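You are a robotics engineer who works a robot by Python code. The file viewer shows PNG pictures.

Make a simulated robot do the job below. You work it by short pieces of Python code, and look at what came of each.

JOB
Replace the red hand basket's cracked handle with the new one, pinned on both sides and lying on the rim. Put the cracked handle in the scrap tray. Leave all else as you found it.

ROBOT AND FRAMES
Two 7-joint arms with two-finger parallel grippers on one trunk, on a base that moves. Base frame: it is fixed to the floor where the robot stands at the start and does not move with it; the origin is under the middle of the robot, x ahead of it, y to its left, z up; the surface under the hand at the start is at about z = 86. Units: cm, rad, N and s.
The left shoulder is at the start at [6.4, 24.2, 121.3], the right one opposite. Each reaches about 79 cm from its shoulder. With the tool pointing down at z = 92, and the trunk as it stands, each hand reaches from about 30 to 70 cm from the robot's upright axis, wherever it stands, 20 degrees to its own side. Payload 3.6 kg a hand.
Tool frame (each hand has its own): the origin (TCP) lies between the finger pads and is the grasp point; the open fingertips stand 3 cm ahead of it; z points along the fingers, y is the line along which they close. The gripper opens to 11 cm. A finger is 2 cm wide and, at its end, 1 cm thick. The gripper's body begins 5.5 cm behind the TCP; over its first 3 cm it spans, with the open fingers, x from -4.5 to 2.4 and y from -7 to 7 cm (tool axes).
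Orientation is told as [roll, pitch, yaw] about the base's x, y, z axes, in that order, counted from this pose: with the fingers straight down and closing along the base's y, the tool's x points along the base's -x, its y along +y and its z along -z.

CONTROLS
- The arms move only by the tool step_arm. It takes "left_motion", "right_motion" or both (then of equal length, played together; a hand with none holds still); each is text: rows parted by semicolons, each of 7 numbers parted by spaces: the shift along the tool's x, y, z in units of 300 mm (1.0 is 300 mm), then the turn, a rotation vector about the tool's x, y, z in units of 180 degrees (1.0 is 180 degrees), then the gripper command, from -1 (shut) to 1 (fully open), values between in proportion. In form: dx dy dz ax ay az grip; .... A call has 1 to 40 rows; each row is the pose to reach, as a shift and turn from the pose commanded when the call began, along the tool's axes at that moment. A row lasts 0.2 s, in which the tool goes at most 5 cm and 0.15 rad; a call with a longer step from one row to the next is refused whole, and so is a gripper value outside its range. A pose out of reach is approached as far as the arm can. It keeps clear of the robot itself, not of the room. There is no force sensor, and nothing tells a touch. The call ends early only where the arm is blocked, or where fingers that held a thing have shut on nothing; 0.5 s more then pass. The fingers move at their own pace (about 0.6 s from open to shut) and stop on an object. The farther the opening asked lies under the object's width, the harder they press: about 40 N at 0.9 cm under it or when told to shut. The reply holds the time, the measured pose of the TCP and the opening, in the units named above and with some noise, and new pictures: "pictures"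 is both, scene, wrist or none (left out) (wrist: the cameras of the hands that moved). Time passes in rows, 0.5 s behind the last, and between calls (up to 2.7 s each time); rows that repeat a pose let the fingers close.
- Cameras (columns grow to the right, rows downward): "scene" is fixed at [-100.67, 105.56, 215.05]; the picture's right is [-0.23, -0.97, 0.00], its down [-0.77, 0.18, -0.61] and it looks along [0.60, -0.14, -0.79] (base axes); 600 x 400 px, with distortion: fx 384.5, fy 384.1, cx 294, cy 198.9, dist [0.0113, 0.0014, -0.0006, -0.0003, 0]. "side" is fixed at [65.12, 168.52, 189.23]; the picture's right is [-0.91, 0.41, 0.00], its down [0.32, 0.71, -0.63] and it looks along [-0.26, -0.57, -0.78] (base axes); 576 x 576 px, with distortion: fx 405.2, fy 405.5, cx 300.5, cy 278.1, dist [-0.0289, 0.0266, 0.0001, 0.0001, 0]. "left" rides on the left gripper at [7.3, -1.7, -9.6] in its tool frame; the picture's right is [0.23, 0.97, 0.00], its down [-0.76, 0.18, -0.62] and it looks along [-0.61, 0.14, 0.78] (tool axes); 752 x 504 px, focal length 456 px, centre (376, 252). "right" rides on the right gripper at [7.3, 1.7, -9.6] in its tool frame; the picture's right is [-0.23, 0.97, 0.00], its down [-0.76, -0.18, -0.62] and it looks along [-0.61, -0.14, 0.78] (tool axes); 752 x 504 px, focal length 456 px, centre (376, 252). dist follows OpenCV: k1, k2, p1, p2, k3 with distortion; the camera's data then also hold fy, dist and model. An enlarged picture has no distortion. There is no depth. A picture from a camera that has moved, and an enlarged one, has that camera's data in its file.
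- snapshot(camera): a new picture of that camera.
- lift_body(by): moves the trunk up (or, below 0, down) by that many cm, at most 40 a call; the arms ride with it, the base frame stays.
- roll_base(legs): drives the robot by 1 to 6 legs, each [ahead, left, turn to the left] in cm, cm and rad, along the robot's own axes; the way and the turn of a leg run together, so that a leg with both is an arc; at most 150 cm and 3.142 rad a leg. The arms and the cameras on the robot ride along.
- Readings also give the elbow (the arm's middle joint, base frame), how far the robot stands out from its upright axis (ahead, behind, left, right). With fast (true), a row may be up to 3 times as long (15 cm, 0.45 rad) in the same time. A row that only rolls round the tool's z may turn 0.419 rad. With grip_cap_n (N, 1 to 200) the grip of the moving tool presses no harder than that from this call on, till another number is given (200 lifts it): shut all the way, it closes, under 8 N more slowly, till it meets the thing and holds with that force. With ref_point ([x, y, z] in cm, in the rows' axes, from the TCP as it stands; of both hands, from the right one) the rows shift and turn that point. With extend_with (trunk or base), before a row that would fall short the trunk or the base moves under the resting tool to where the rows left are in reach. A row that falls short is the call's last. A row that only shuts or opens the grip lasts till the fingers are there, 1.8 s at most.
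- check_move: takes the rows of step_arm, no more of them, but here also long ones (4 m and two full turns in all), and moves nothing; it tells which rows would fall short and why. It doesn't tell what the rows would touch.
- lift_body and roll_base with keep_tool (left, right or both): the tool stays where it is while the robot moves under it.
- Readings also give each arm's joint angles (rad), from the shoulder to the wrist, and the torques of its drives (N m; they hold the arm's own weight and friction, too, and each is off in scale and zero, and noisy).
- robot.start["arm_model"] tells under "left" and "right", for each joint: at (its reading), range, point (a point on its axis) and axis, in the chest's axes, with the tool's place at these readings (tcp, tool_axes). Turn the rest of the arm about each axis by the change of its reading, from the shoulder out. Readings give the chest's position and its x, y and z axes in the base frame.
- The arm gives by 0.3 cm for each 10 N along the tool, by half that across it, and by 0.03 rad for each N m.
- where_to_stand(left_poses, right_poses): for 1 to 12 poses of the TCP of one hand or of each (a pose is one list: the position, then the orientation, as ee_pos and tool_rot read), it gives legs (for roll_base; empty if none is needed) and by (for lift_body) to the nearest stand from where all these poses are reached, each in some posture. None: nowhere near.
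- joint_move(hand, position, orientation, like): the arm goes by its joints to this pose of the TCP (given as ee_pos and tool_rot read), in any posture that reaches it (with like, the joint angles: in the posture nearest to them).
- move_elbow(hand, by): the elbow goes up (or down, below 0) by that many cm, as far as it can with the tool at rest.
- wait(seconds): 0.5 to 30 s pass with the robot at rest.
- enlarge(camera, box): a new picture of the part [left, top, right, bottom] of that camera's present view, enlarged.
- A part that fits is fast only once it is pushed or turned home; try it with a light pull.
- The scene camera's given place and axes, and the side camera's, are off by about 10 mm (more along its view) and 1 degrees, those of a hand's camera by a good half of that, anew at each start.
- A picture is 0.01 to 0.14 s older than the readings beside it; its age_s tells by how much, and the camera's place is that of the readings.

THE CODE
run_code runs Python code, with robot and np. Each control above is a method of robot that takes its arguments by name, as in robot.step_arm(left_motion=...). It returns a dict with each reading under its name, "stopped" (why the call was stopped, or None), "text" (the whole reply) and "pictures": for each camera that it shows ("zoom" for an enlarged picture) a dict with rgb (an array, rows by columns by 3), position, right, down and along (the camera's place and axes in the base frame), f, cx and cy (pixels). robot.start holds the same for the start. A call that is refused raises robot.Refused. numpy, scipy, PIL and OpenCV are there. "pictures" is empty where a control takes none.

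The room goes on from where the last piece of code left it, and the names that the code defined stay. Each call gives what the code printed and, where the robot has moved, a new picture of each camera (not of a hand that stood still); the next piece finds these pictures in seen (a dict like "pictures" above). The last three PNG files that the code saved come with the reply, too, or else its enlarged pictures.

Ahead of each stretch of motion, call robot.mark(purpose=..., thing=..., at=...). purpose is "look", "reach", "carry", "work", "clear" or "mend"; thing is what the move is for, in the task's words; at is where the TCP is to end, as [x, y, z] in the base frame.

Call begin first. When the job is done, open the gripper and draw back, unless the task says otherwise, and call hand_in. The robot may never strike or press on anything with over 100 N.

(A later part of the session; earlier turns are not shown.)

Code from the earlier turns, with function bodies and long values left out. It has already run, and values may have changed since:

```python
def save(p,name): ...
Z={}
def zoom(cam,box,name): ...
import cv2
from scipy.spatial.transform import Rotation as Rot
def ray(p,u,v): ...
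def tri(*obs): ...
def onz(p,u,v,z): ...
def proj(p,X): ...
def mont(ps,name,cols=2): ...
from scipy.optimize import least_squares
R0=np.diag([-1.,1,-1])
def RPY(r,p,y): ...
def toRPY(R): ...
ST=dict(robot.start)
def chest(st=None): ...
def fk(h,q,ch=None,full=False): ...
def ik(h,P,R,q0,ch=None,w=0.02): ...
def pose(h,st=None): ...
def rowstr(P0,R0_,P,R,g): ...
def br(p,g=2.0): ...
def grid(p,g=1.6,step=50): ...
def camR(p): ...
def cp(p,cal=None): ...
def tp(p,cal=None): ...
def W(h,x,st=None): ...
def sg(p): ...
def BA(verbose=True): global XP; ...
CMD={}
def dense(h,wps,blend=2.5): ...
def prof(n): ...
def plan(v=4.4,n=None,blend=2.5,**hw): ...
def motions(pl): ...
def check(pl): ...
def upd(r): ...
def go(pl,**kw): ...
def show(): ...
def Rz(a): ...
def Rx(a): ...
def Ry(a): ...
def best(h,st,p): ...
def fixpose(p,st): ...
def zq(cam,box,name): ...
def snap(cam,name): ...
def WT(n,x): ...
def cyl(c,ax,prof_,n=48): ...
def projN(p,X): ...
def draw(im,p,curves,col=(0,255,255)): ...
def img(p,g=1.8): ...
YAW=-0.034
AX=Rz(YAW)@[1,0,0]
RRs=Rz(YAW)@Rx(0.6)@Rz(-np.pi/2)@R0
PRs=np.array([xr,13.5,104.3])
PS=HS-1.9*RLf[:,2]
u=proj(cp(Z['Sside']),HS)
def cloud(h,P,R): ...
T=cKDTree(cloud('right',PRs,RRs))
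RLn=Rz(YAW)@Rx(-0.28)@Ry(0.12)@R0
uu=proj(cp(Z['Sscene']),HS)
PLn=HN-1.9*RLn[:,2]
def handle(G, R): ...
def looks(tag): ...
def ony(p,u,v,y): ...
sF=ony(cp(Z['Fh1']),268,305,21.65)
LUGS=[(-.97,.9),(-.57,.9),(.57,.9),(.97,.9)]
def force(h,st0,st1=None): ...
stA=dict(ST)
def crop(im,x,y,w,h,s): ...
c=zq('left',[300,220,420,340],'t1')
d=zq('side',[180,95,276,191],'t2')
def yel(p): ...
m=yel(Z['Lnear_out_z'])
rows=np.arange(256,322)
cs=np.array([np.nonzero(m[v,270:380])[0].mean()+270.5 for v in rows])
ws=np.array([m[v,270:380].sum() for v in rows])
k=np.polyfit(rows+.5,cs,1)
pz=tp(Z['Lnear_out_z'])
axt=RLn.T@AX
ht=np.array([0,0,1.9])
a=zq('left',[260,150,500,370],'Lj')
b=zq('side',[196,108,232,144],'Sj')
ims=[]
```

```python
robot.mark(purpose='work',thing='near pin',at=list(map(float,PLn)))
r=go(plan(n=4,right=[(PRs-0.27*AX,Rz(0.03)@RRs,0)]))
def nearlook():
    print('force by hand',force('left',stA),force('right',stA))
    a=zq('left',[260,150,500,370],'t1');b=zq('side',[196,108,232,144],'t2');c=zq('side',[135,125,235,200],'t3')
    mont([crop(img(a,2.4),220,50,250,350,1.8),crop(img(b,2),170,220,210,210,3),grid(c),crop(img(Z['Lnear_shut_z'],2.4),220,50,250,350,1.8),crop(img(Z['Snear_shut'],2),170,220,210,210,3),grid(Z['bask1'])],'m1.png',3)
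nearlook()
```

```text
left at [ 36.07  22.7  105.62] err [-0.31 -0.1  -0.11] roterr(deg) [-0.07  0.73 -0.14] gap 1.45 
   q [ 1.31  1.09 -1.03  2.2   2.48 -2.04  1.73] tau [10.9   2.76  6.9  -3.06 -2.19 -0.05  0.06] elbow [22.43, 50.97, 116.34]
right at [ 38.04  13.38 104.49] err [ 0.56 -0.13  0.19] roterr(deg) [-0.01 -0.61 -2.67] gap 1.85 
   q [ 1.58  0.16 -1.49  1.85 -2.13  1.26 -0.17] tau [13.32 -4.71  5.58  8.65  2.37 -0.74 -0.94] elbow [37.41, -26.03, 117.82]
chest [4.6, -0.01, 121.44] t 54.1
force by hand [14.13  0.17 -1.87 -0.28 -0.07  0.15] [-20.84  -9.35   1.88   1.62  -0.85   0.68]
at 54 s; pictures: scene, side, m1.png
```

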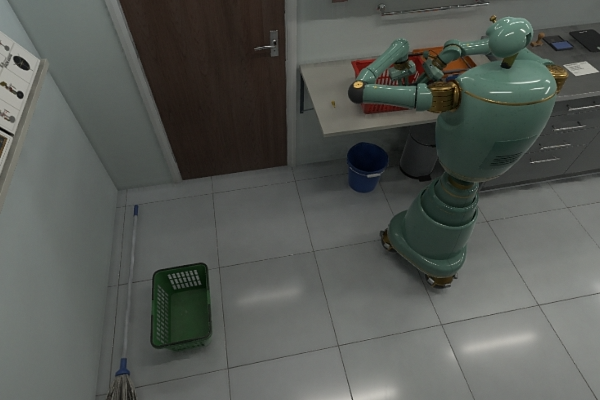

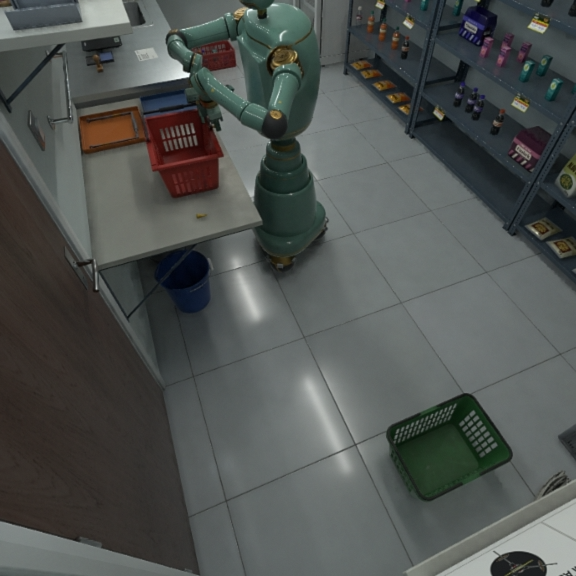

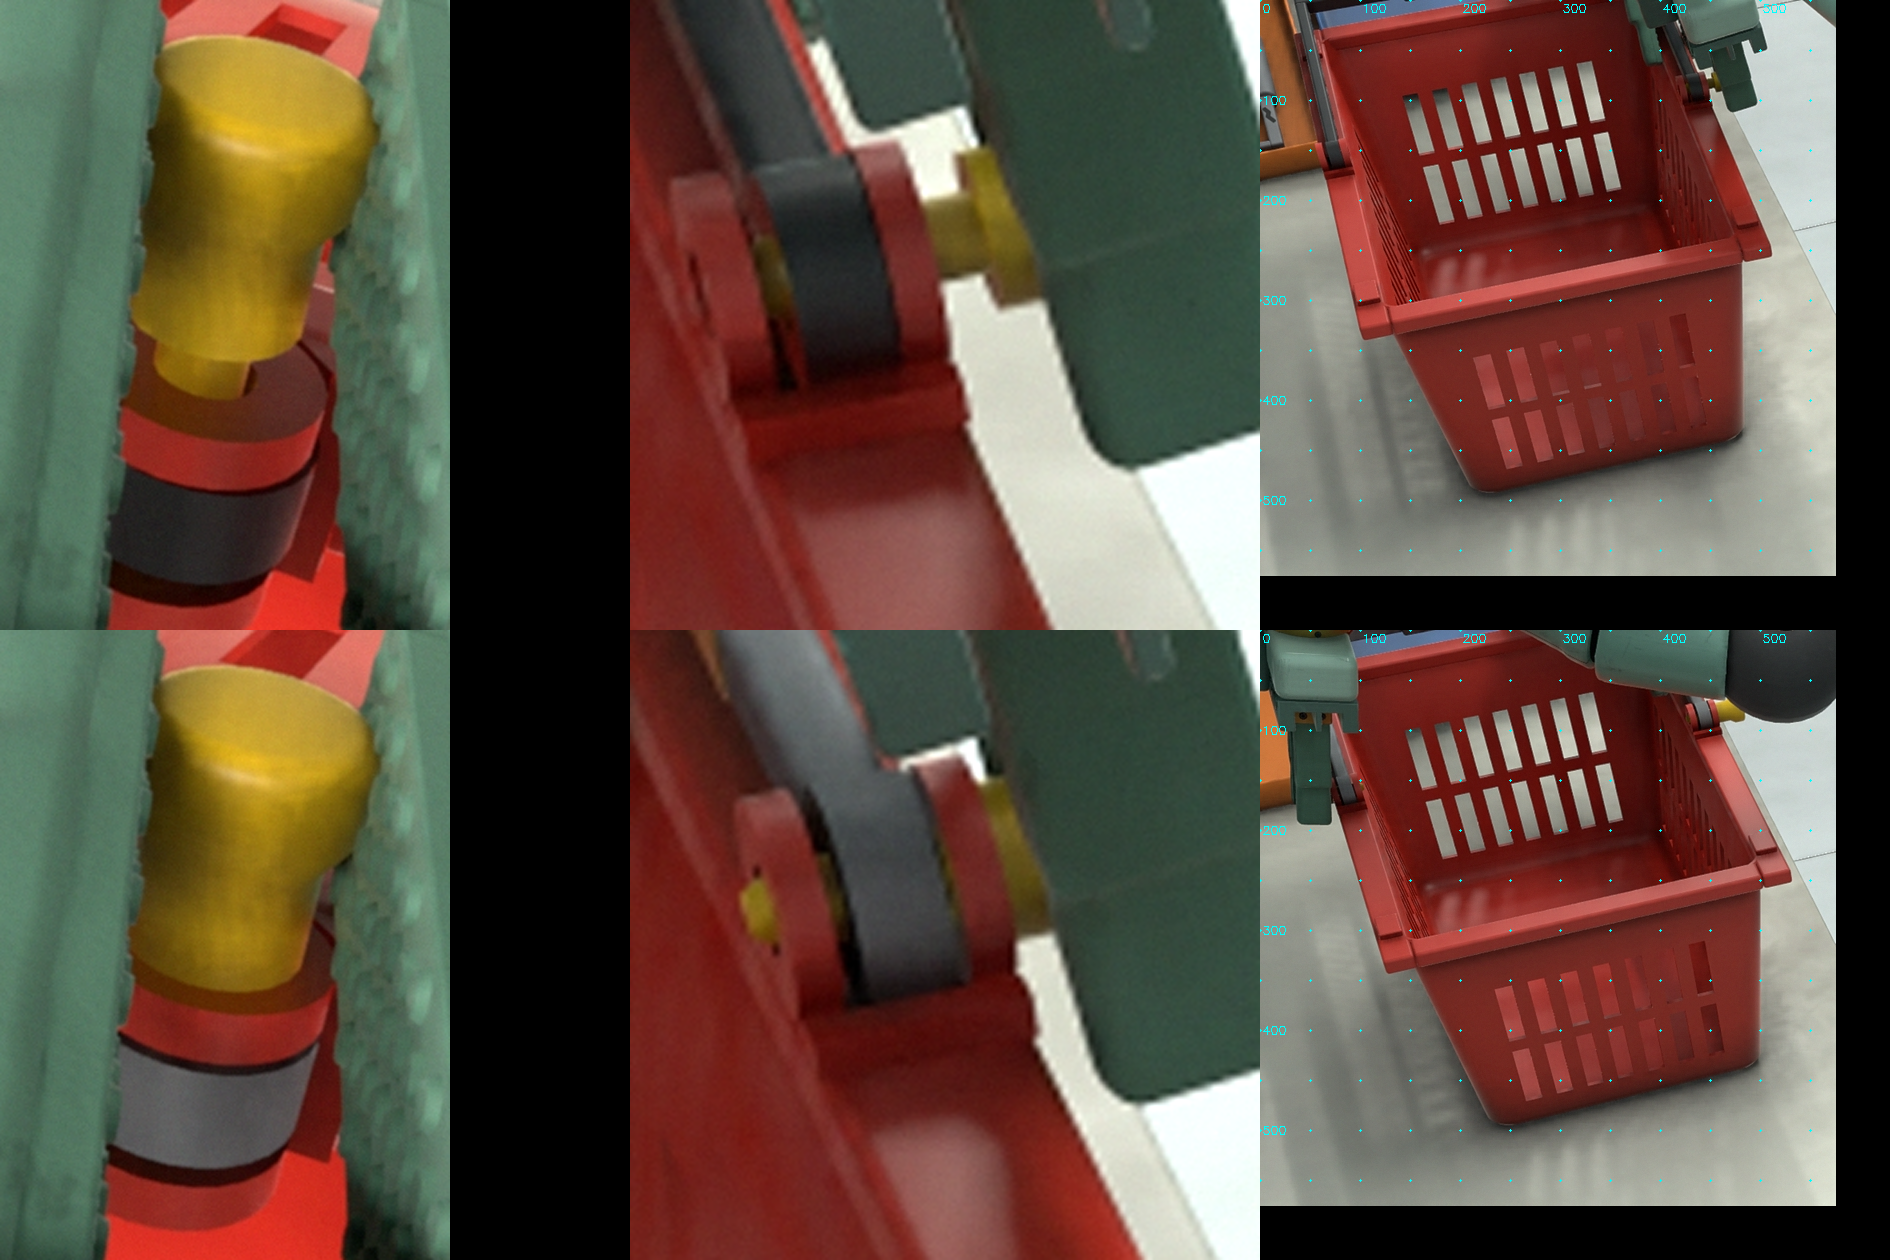

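```python
r=go(plan(n=4,right=[(PRs-0.45*AX,Rz(0.05)@RRs,0)],left=[(PLn+0.6*AX+[0,0.03,-0.03],Rz(-0.008)@RLn,0)]))
nearlook()
```

```text
left at [ 36.33  22.77 105.77] err [-0.3  -0.05  0.04] roterr(deg) [-0.17  0.86  0.1 ] gap 1.45 
   q [ 1.31  1.08 -1.03  2.19  2.49 -2.04  1.72] tau [10.81  1.16  6.97 -3.63 -2.38  0.03 -0.03] elbow [22.66, 50.75, 116.62]
right at [ 37.92  13.4  104.4 ] err [ 0.62 -0.12  0.1 ] roterr(deg) [-0.12 -0.57 -2.52] gap 1.86 
   q [ 1.58  0.16 -1.49  1.84 -2.11  1.26 -0.2 ] tau [12.89 -5.94  5.57  8.16  2.29 -0.89 -1.03] elbow [37.41, -26.03, 117.82]
chest [4.56, -0.02, 121.44] t 55.1
force by hand [19.18 -3.83 -1.98  0.2   0.48 -0.18] [-19.26  -4.44   1.15   1.12  -0.68   0.86]
at 55 s; pictures: scene, side, m1.png
```

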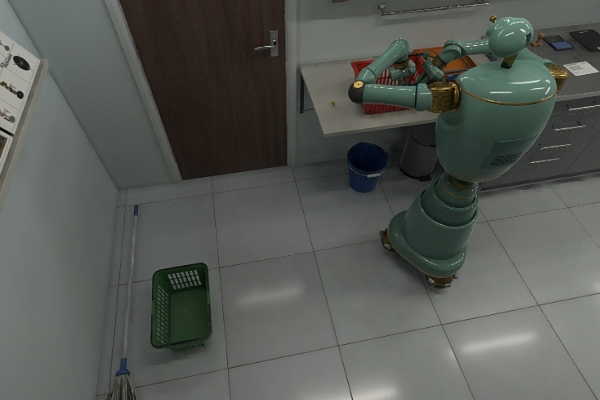

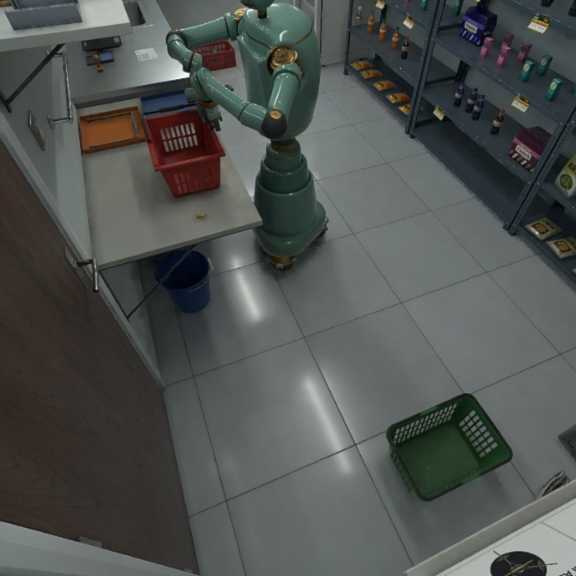

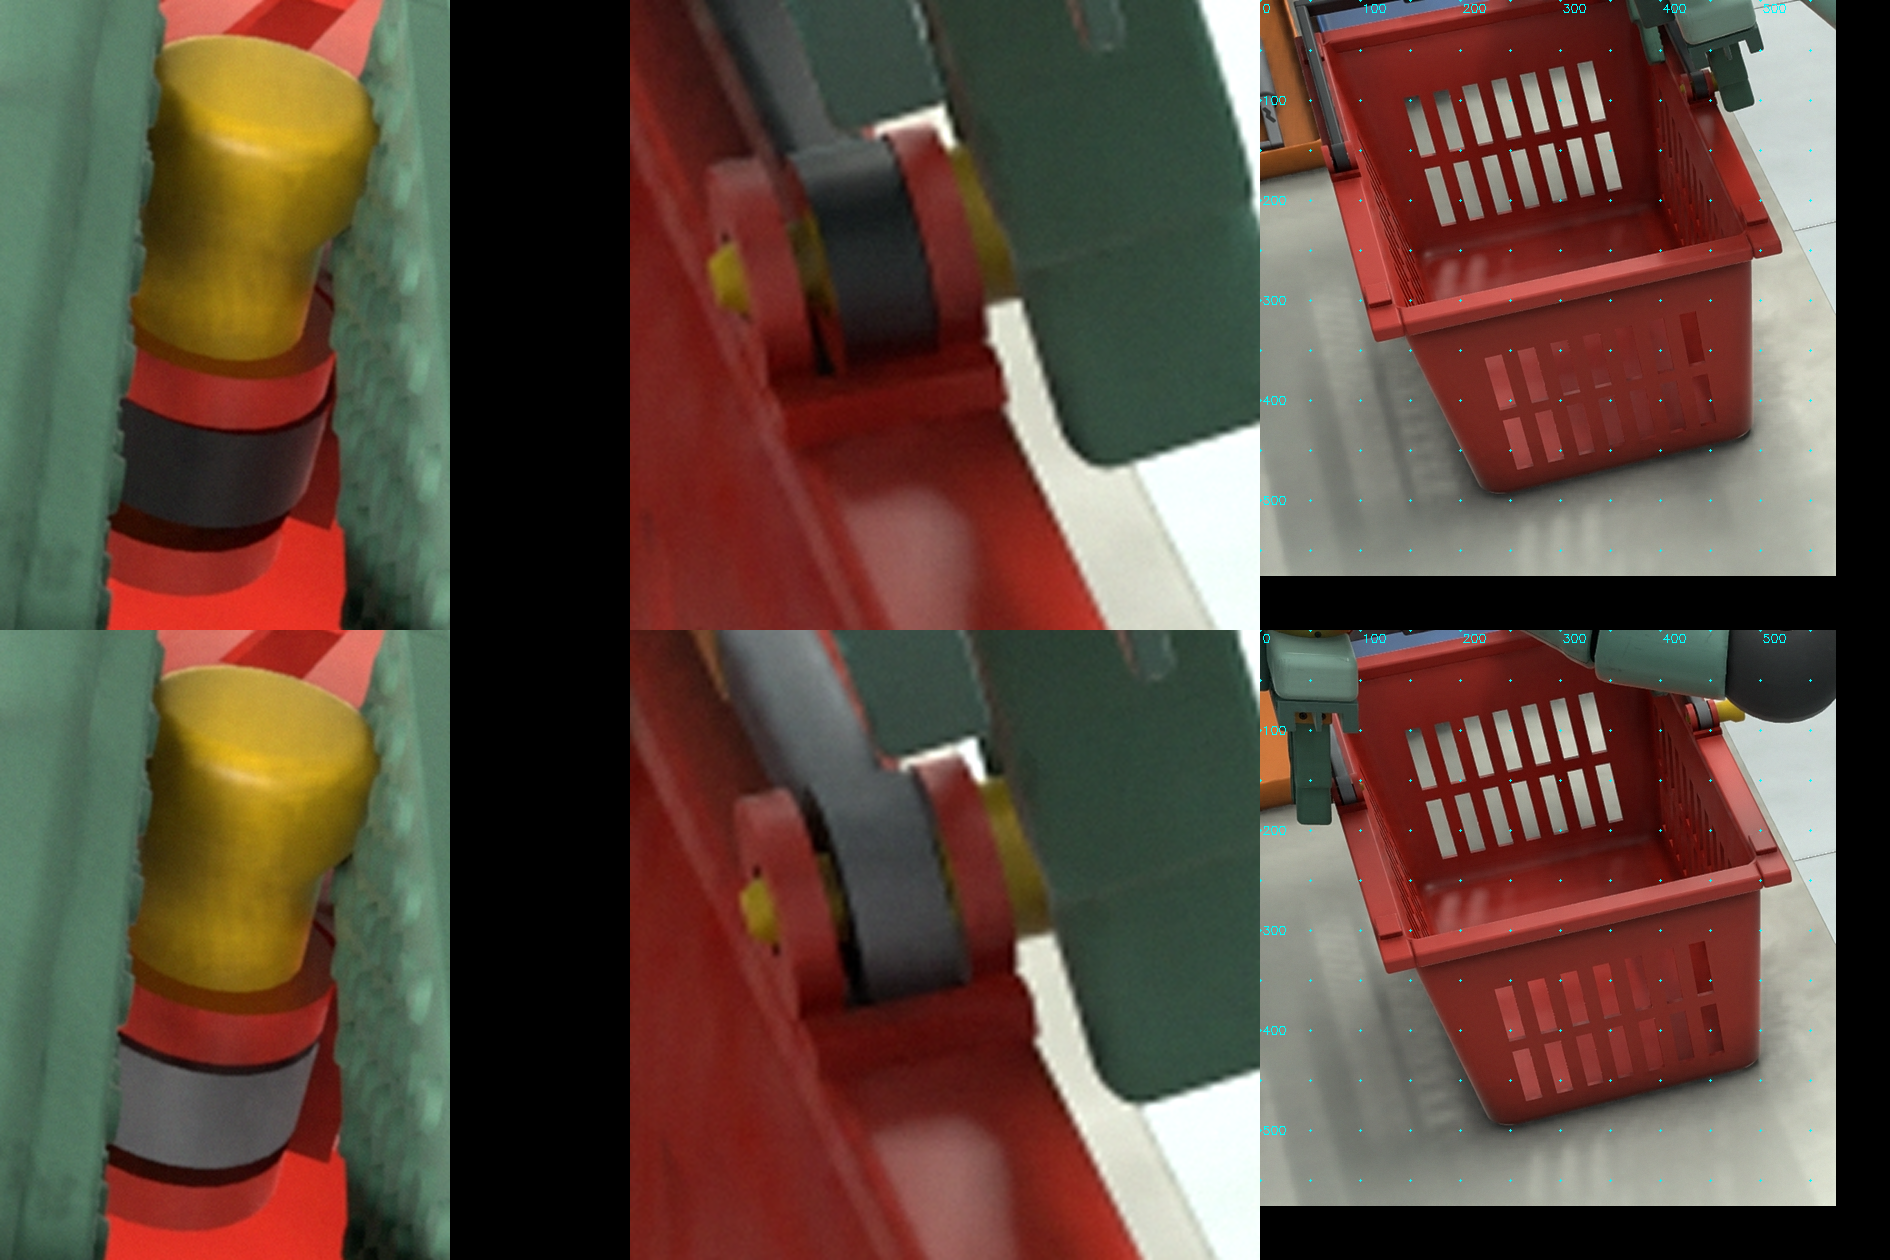

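```python
robot.mark(purpose='work',thing='near pin, light pull',at=list(map(float,PLn-0.22*AX)))
r=go(plan(n=4,right=[(PRs,Rz(0.006)@RRs,0)],left=[(PLn-0.22*AX+[0,0,-0.03],RLn,0)]))
nearlook()
```

```text
left at [ 35.78  22.84 105.76] err [-0.03  0.02  0.03] roterr(deg) [0.01 0.21 0.25] gap 1.45 
   q [ 1.31  1.1  -1.02  2.22  2.47 -2.02  1.73] tau [9.37 2.18 5.1  2.01 1.35 0.47 0.03] elbow [22.12, 50.88, 116.36]
right at [ 37.6   13.42 104.6 ] err [-0.15 -0.08  0.3 ] roterr(deg) [-0.01 -0.28  0.25] gap 1.85 
   q [ 1.57  0.16 -1.49  1.85 -2.11  1.26 -0.2 ] tau [15.55  1.49  6.04 -2.39 -0.5  -0.7   0.21] elbow [37.42, -26.22, 117.84]
chest [4.6, -0.01, 121.44] t 56.4
force by hand [-5.49 -0.58  3.61  0.3   0.16 -0.03] [ 5.78  3.35 -0.64 -0.25  0.68  0.25]
at 56 s; pictures: scene, right, left, side, m1.png
```

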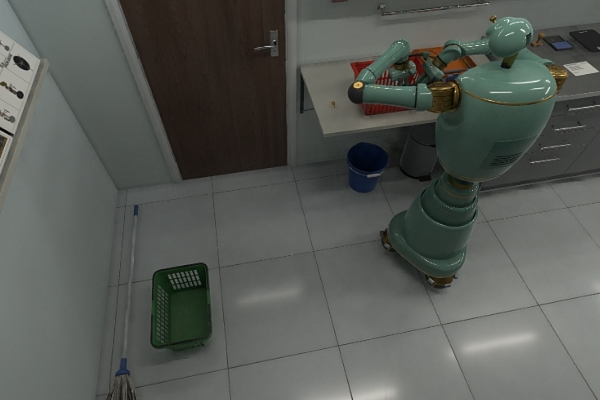

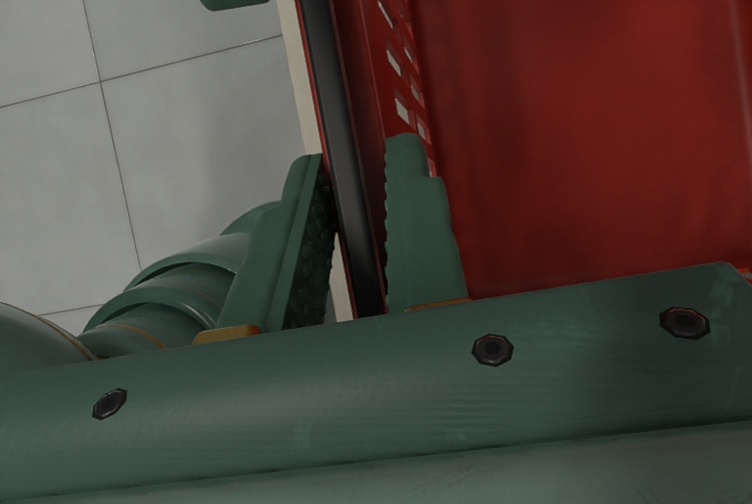

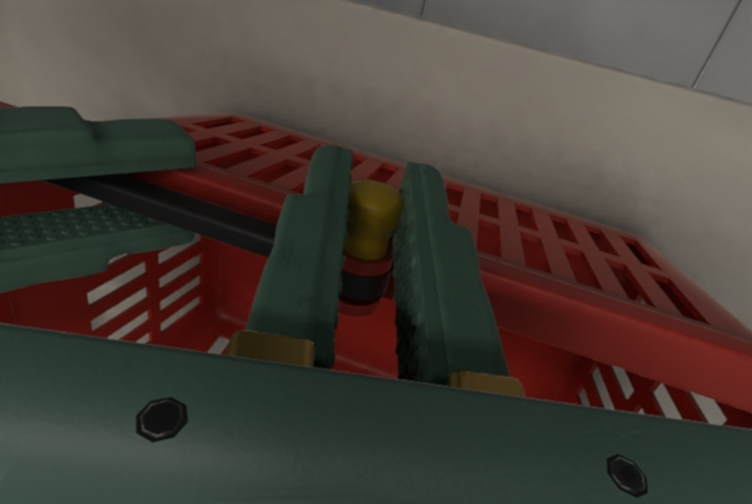

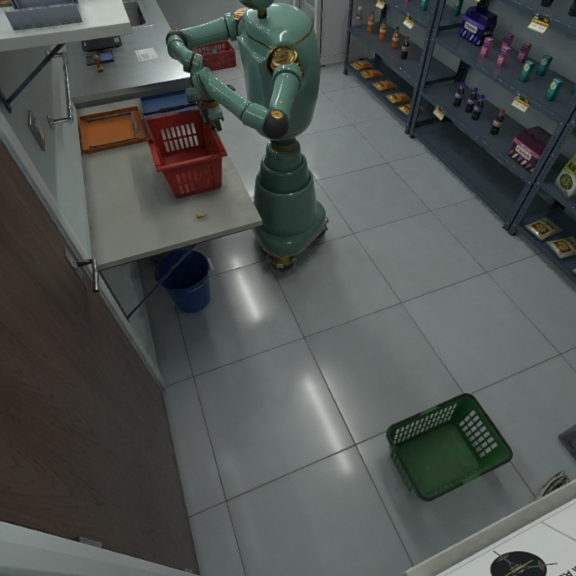

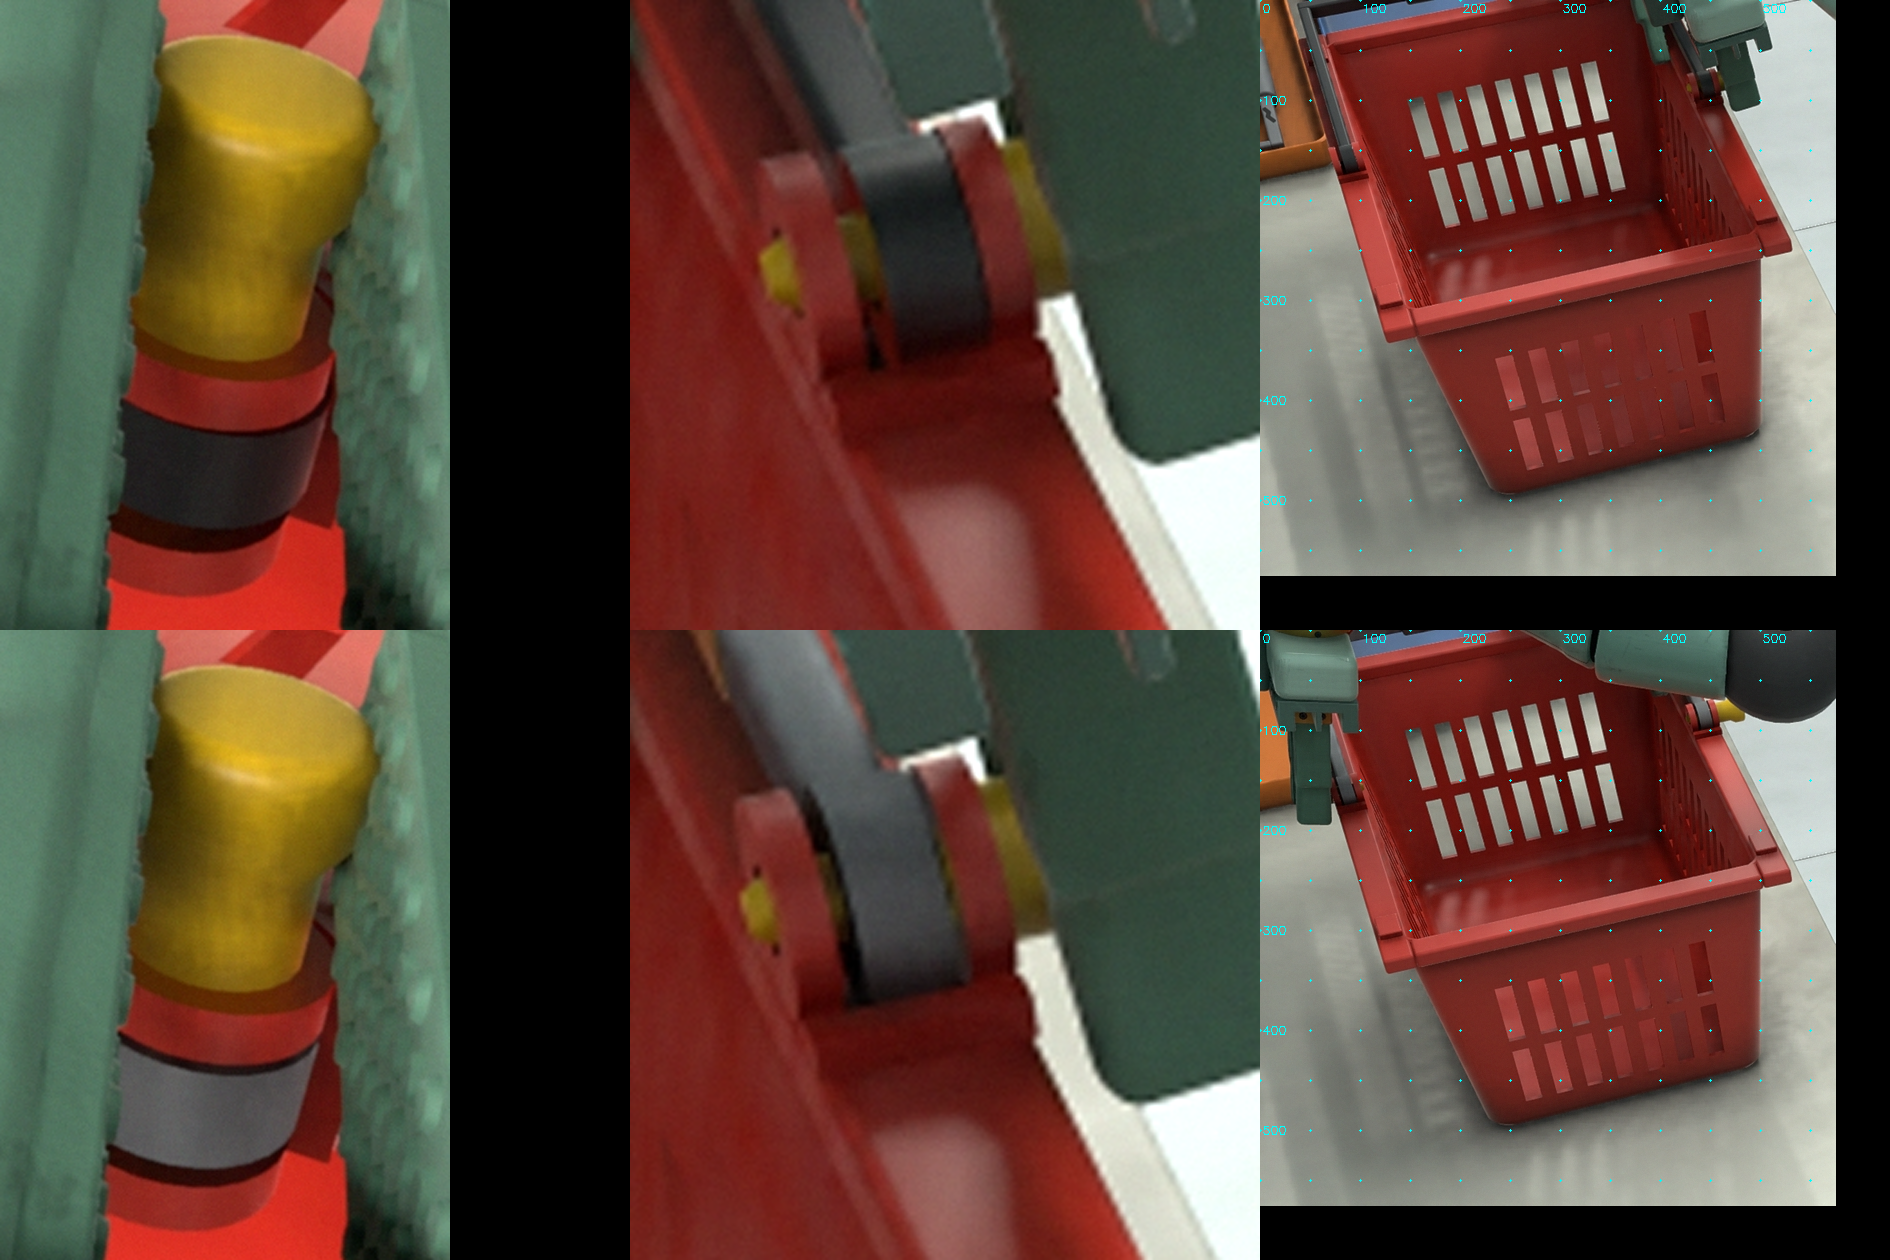

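```python
c=zq('side',[u[0]-22,u[1]-25,u[0]+22,u[1]+19],'pinT6');d=zq('scene',[uu[0]-24,uu[1]-16,uu[0]+24,uu[1]+16],'pinT7')
def contour(p,box=None):
    m=yel(p).astype('uint8')
    if box: mm=np.zeros_like(m);mm[box[1]:box[3],box[0]:box[2]]=1;m*=mm
    m=cv2.morphologyEx(m,cv2.MORPH_CLOSE,np.ones((3,3)))
    cs,_=cv2.findContours(cv2.resize(m,None,fx=4,fy=4,interpolation=cv2.INTER_NEAREST),cv2.RETR_EXTERNAL,cv2.CHAIN_APPROX_NONE);c=(max(cs,key=cv2.contourArea)[:,0]+.5)/4
    return c[np.linspace(0,len(c)-1,120).astype(int)]
def sdist(p,H,ax,pr,pts):
    cs=[projN(p,c) for c in cyl(H,ax,pr,40)];D=[]
    for a,b in zip(cs,cs[1:]):
        hull=cv2.convexHull(np.r_[a,b].astype('float32'));D.append([-cv2.pointPolygonTest(hull,(float(x),float(y)),True) for x,y in pts])
    return np.min(D,0)
def mkprof(x): return [(-x[0]-.12,x[1]-.12),(-x[0],x[1]),(x[0],x[1]),(x[2],x[3]),(x[4],x[3]),(x[4],x[5]),(x[6],x[5]),(x[7],x[8])]
def dirv(yaw,pit): return Rz(yaw)@Ry(pit)@np.array([-1.,0,0])
obs=[(cp(Z[n]),contour(Z[n])) for n in ('pinT3','pinT6','pinT7')]
print([contour(Z[n]).mean(0) for n in ('pinT4','pinT6','pinT5','pinT7')])
pr0=np.array([.25,.88,.6,.68,1.3,.31,3.1,3.5,.17])
def f(x):
    r=[]
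    for i,(p,pts) in enumerate(obs):
        off=np.zeros(2) if i==0 else x[14+2*(i-1):16+2*(i-1)]
        r.append(sdist(p,x[:3],dirv(*x[3:5]),mkprof(x[5:14]),pts+off))
    return np.r_[np.concatenate(r),(x[5:14]-pr0)*20,x[14:]*1.5]
s=least_squares(f,np.r_[54.5,50.1,86.9,-.03,-.18,pr0,0,0,0,0],loss='soft_l1',jac=lambda x:np.array([(f(x+e)-f(x-e))/4e-3 for e in np.eye(len(x))*2e-3]).T,max_nfev=15)
print(s.x[:3],s.x[3:5].tolist(),s.x[5:],np.abs(s.fun).mean());PT=s.x;PROF=mkprof(s.x[5:14])
mont([draw(img(Z[n],2),cp(Z[n]),cyl(PT[:3],dirv(*PT[3:5]),PROF)) for n in ('pinT3','pinT6')],'m1.png');print(Z['pinT3']['tool'][0]-PS)
```

```text
[array([368.18, 335.83]), array([368.22, 335.81]), array([305.21, 233.71]), array([305.21, 233.67])]
[54.34 50.09 86.84] [-0.017835432500347883, -0.17271358276101387] [ 0.21  0.81  0.61  0.61  1.38  0.32  3.13  3.48  0.19 -0.   -0.   -0.    0.  ] 1.2846501699592348
[-0.1   0.01  0.08]
at 56 s; pictures: m1.png
```

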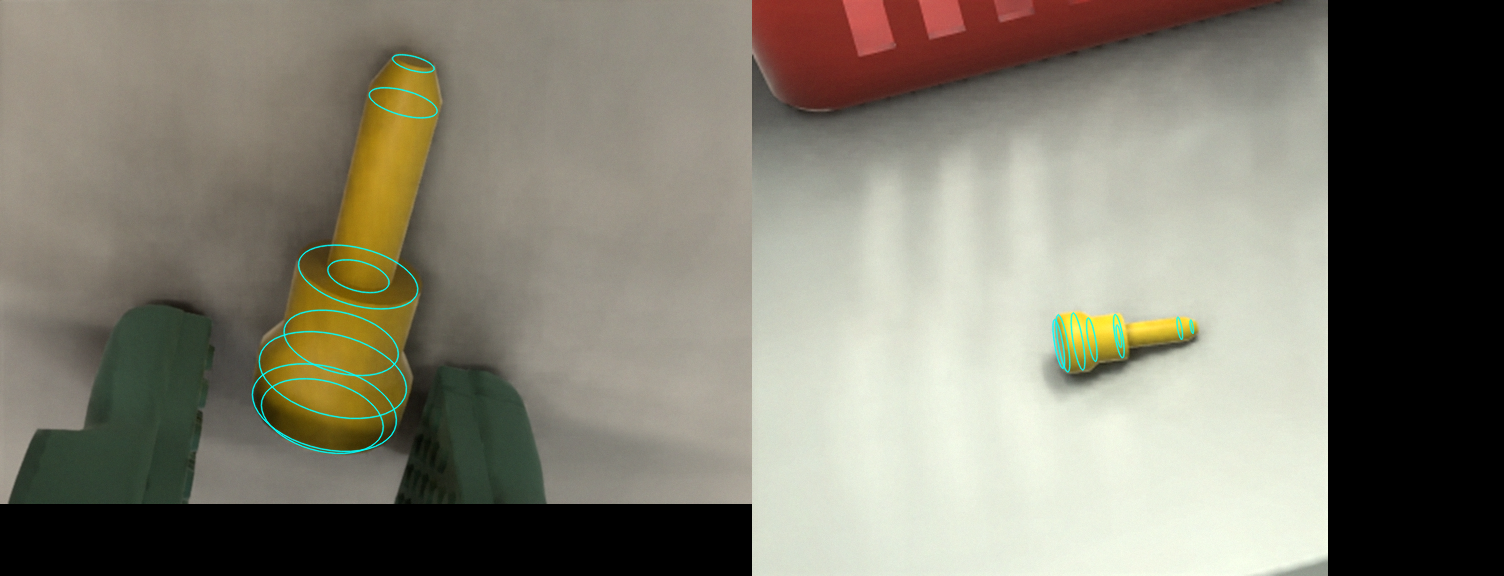

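```python
RLg=Rz(-0.02)@Ry(-0.33)@R0;PLg=np.array([54.34,50.11,86.85])-RLg@[0.3,0,2.38]+[0.1,0,-0.05]
P_=CMD['left'][0]
pl=plan(left=[(P_+[-0.2,1.3,4.6],RLn,3.0),(P_+[1,5,6],RLn,3.2),([50,44,111.5],RLg,3.2),([PLg[0],50.1,107],RLg,3.2),(PLg+[0,0,1.5],RLg,3.0)],blend=2.0)
pl['left']=[(P_,RLn,2.8)]+[(P,R,max(g,2.8)) for P,R,g in pl['left']]+[(PLg+[0,0,0.7],RLg,3.0),(PLg+[0,0,0.25],RLg,3.0),(PLg,RLg,3.0)]
print(min(T.query(cloud('left',P,R))[0].min() for P,R,g in pl['left']));check(pl)
robot.mark(purpose='reach',thing='far pin',at=list(map(float,PLg)))
r=go(pl)
a=zq('left',[290,30,510,240],'t1');b=zq('side',[u[0]-22,u[1]-25,u[0]+22,u[1]+19],'t2');c=zq('side',[196,108,232,144],'Snear_done');d=zq('scene',[374,48,404,68],'Cfar_eye')
mont([draw(grid(a,2.2),tp(a),cyl([0.3,0,2.38],RLg.T@dirv(*PT[3:5]),PROF)),grid(b),grid(c),grid(d,2.2)],'m1.png')
```

```text
2.840024166281845
20 rows: every row is in reach
left at [53.93 50.   89.3 ] err [-0.02 -0.12  0.15] roterr(deg) [-0.11  0.12  0.13] gap 3.16 
   q [ 0.81  1.06 -0.69  1.34  1.56 -1.43  0.5 ] tau [10.92  9.1   5.94  3.19  0.01  0.14  0.03] elbow [18.76, 50.28, 109.59]
right at [ 37.76  13.48 104.48] err [ 0.01 -0.02  0.18] roterr(deg) [ 0.05 -0.24 -0.  ] gap 1.85 
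   q [ 1.57  0.16 -1.49  1.85 -2.11  1.26 -0.2 ] tau [15.71  0.56  5.95 -0.4   0.   -0.38  0.17] elbow [37.42, -26.22, 117.84]
chest [4.45, 0.01, 121.5] t 60.9
at 61 s; pictures: scene, left, side, m1.png
```

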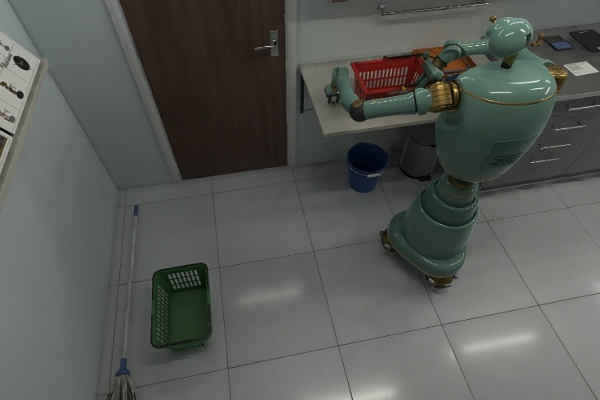

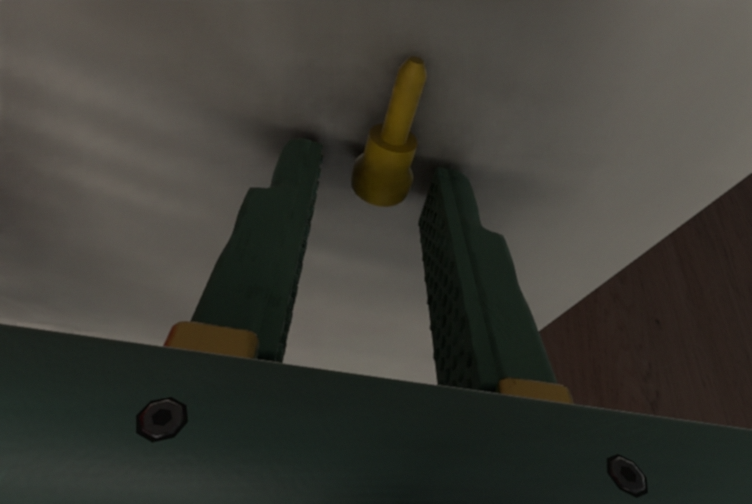

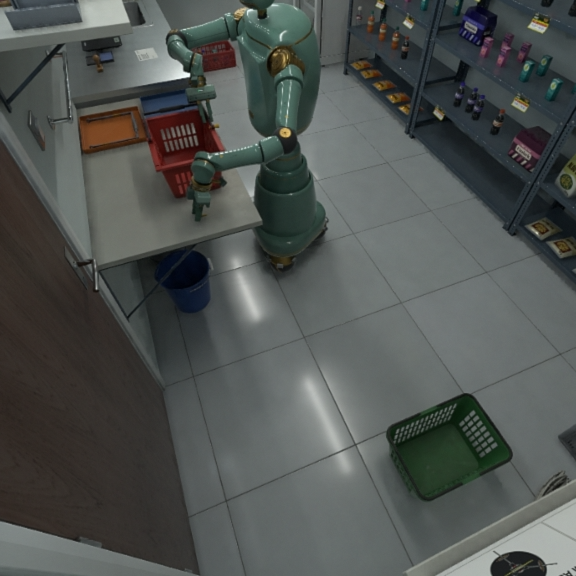

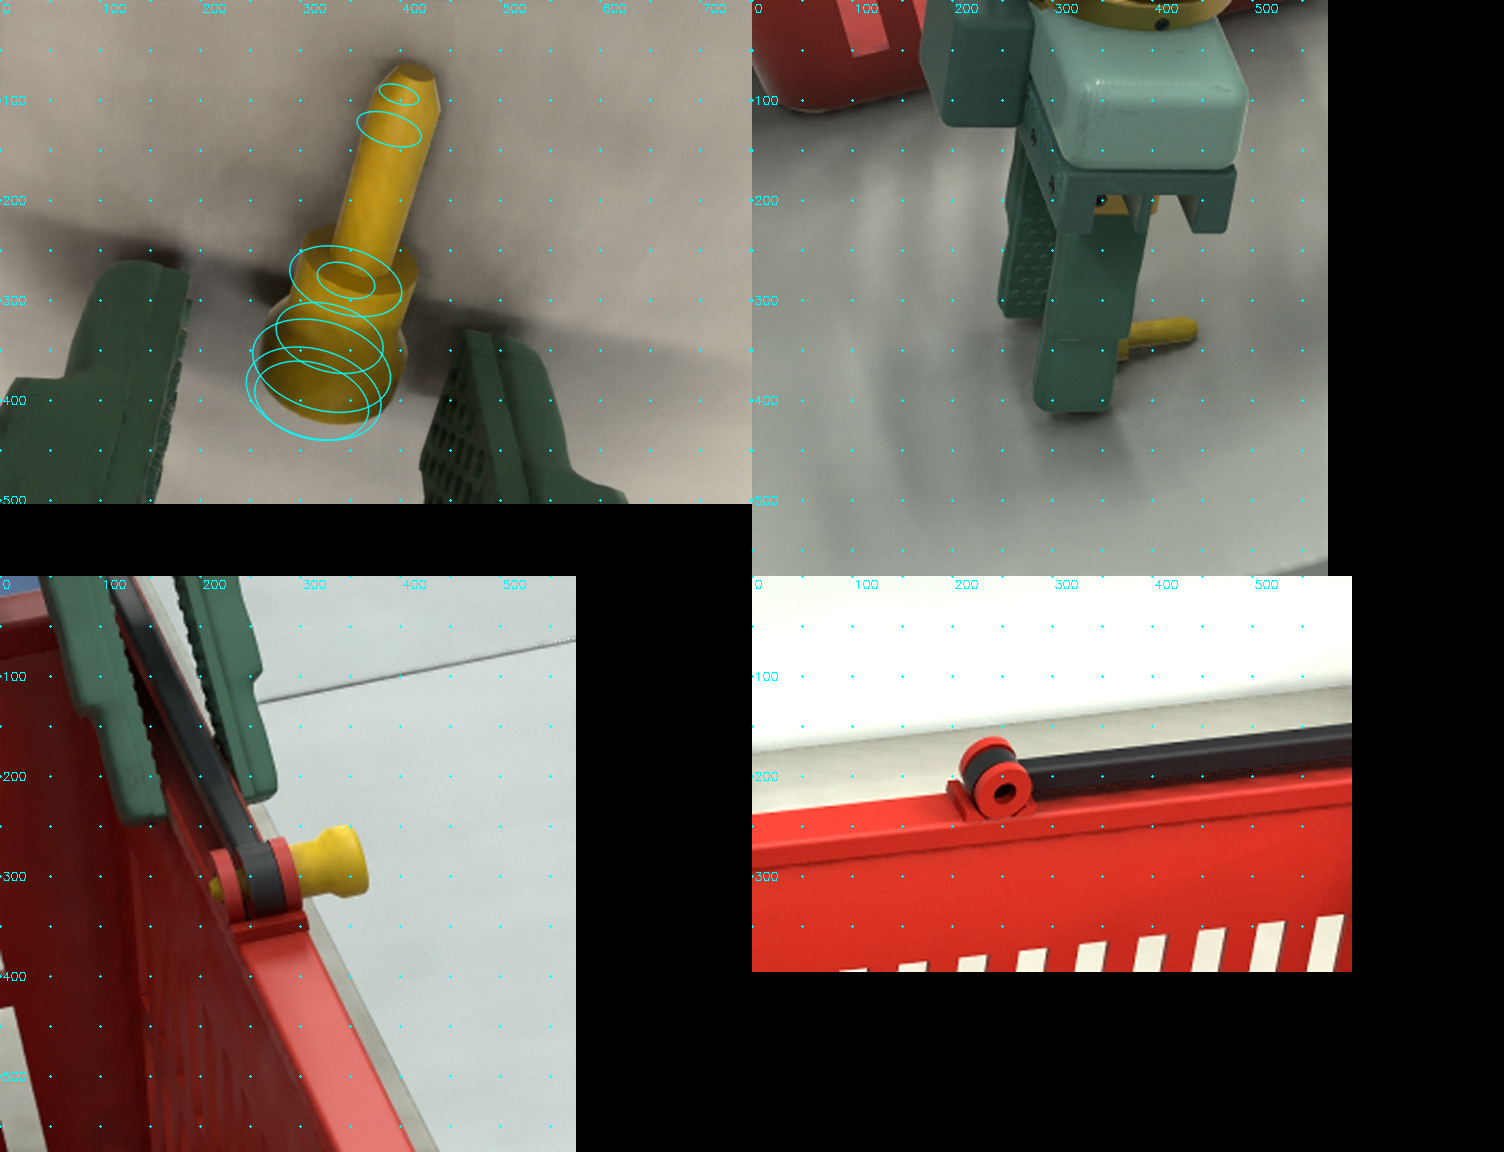

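```python
PLg=PLg+[-0.15,0.12,-0.08]
r=go({'left':[(PLg,RLg,2.3),(PLg,RLg,0)]})
a=zq('left',[290,30,510,240],'pinG');b=zq('side',[u[0]-22,u[1]-25,u[0]+22,u[1]+19],'t2');c=zq('side',[136,124,166,154],'Ff')
mont([draw(grid(a,2.2),tp(a),cyl([0.3,0,2.38],RLg.T@dirv(*PT[3:5]),PROF)),grid(b),draw(grid(c,2),cp(c),cyl(sF,AX,LUGS)),draw(grid(Z['Cfar_eye'],2),cp(Z['Cfar_eye']),cyl(sF,AX,LUGS))],'m1.png')
print(tri((cp(c),271,304),(cp(Z['Cfar_eye']),243,202)))
```

```text
left at [53.74 50.08 89.19] err [-0.06 -0.16  0.12] roterr(deg) [0.   0.11 0.17] gap 1.52 
   q [ 0.8   1.06 -0.69  1.34  1.56 -1.43  0.5 ] tau [10.14  9.42  5.83  3.24  0.09  0.09  0.01] elbow [18.74, 50.52, 109.62]
right at [ 37.76  13.48 104.48] err [ 0.01 -0.02  0.18] roterr(deg) [ 0.05 -0.24 -0.  ] gap 1.85 
   q [ 1.57  0.16 -1.49  1.85 -2.11  1.26 -0.2 ] tau [15.15  0.57  5.98 -0.58 -0.03 -0.44  0.13] elbow [37.42, -26.22, 117.84]
chest [4.45, 0.01, 121.5] t 61.8
(array([ 61.69,  21.57, 103.96]), [0.02, 0.02])
at 62 s; pictures: scene, left, side, m1.png
```

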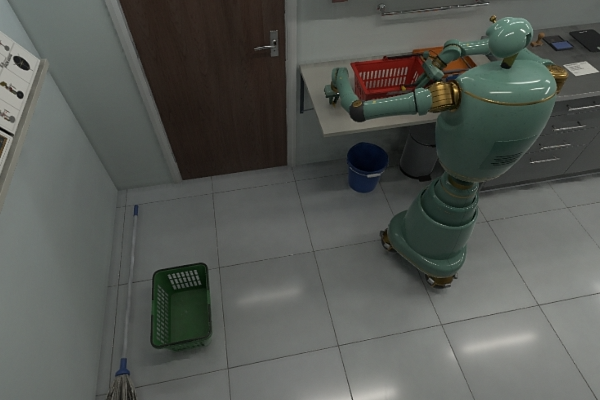

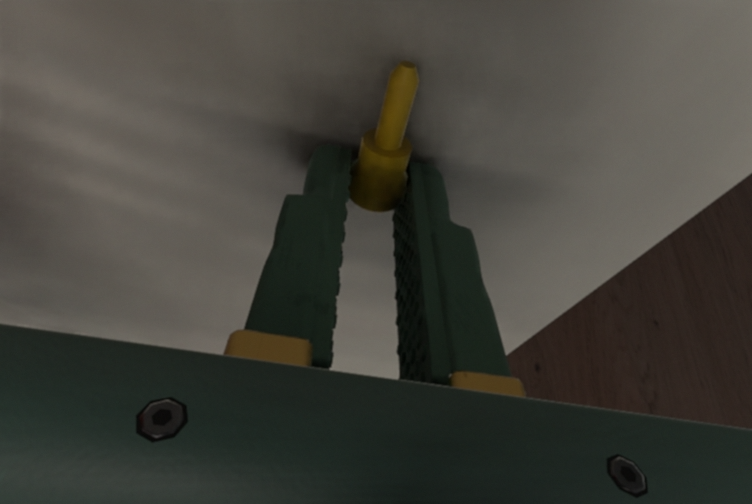

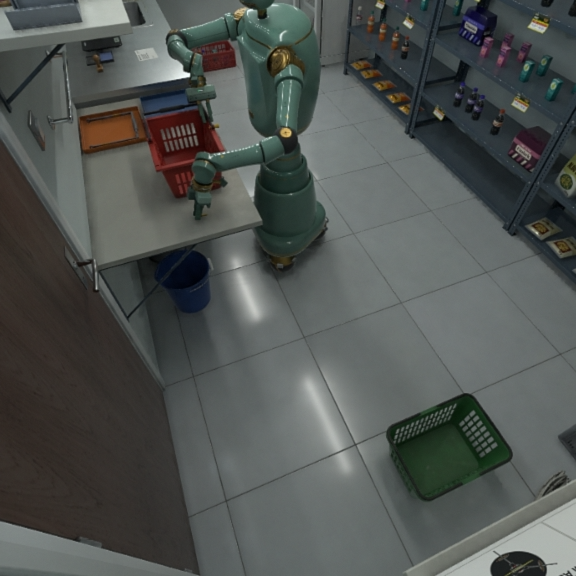

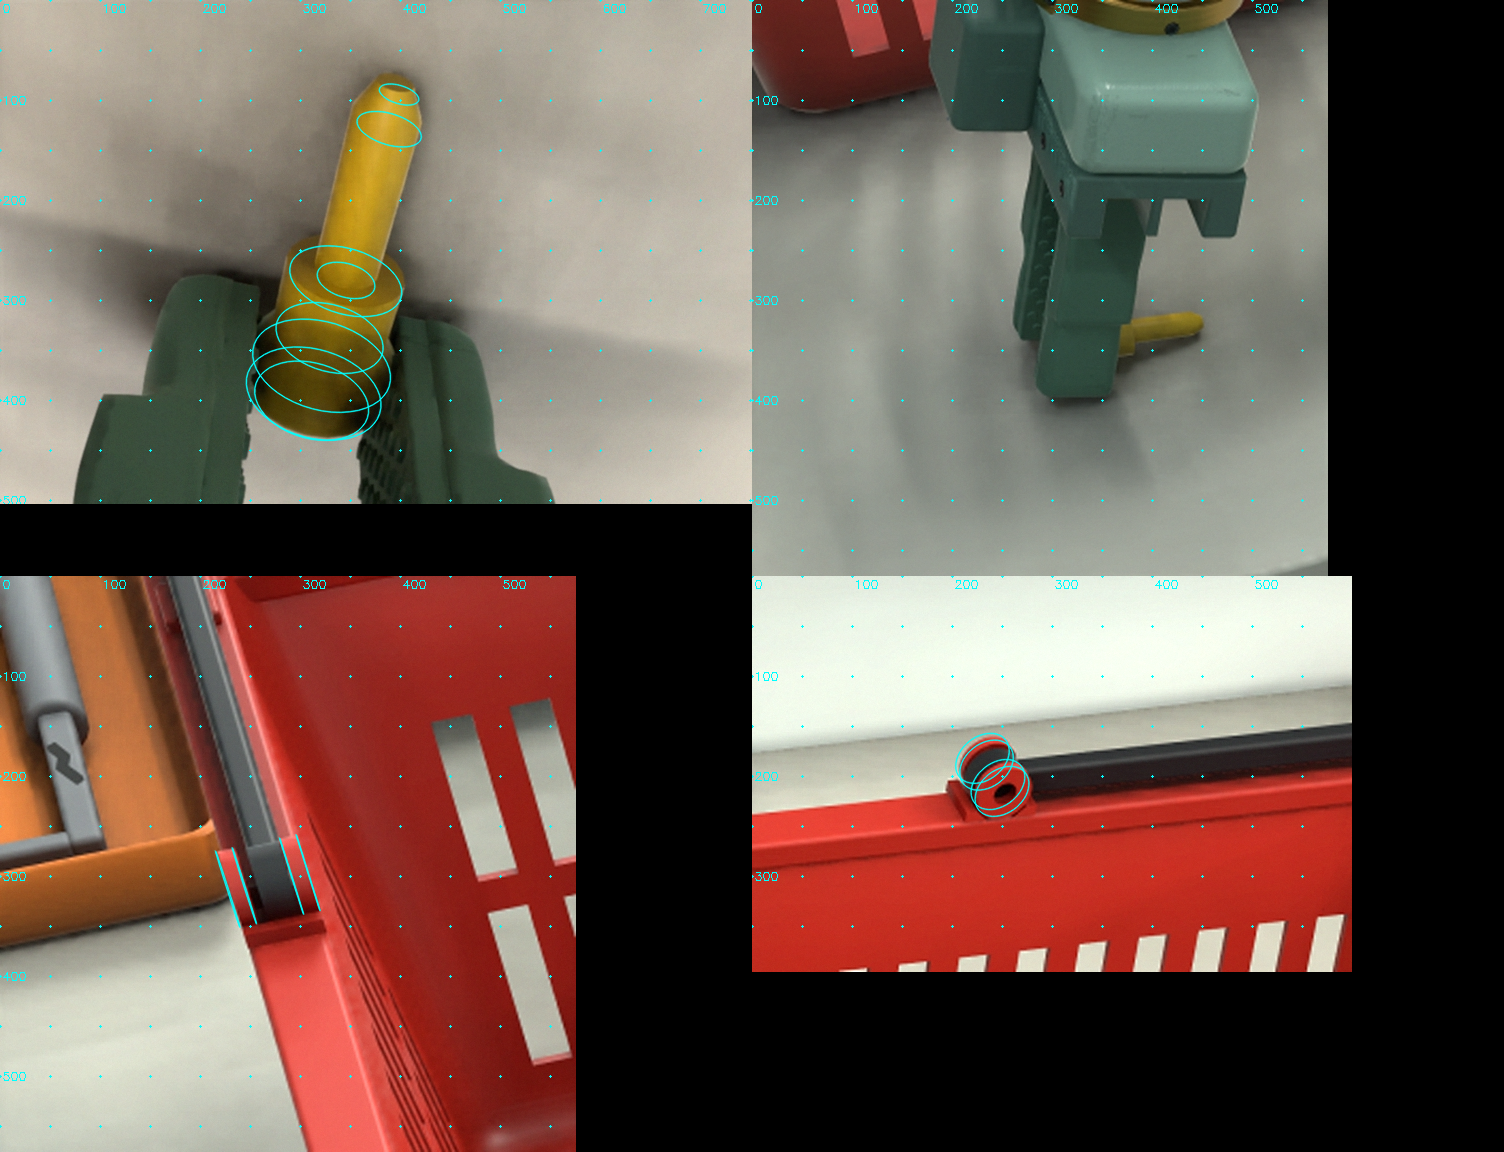

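```python
sF=np.array([61.72,21.57,103.98]);hin=np.array([0.38,0,2.38])
RLi=Rz(YAW)@Ry(-0.17)@R0;PLi=sF+2.35*AX-RLi@hin
Pst=PLi+3.0*AX
pl=plan(left=[(PLg+[0,0,13],RLg,0),([56,49,110.5],RLg,0),([66,27,110.8],Rz(YAW)@Ry(-0.22)@R0,0),(Pst+[0,0.5,1.8],RLi,0),(Pst,RLi,0)],blend=2.5)
check(pl)
robot.mark(purpose='carry',thing='far pin',at=list(map(float,Pst)))
r=go(pl)
a=zq('left',[290,0,510,240],'Lf_a');b=zq('side',[122,120,162,160],'Sf_a');c=zq('scene',[368,44,404,68],'Cf_a')
mont([grid(a,2.2),grid(b),grid(c,2),grid(Z['Lfar_out_z'],2.2),grid(Z['Sfar_out'])],'m1.png',3)
```

```text
15 rows: every row is in reach
left at [ 66.99  21.47 106.48] err [-0.05  0.08  0.09] roterr(deg) [-0.06 -0.06 -0.12] gap 1.52 
   q [ 1.55  0.28 -0.99  0.81  1.73 -2.09  1.08] tau [17.09  0.22  4.04  4.33  0.02  0.07 -0.03] elbow [37.11, 30.62, 118.31]
right at [ 37.79  13.47 104.47] err [ 0.04 -0.03  0.17] roterr(deg) [ 0.11 -0.29  0.14] gap 1.85 
   q [ 1.57  0.16 -1.49  1.85 -2.11  1.26 -0.2 ] tau [14.82 -0.01  6.   -0.73  0.1  -0.43  0.13] elbow [37.42, -26.22, 117.84]
chest [4.48, 0.0, 121.5] t 65.2
at 65 s; pictures: scene, left, side
```

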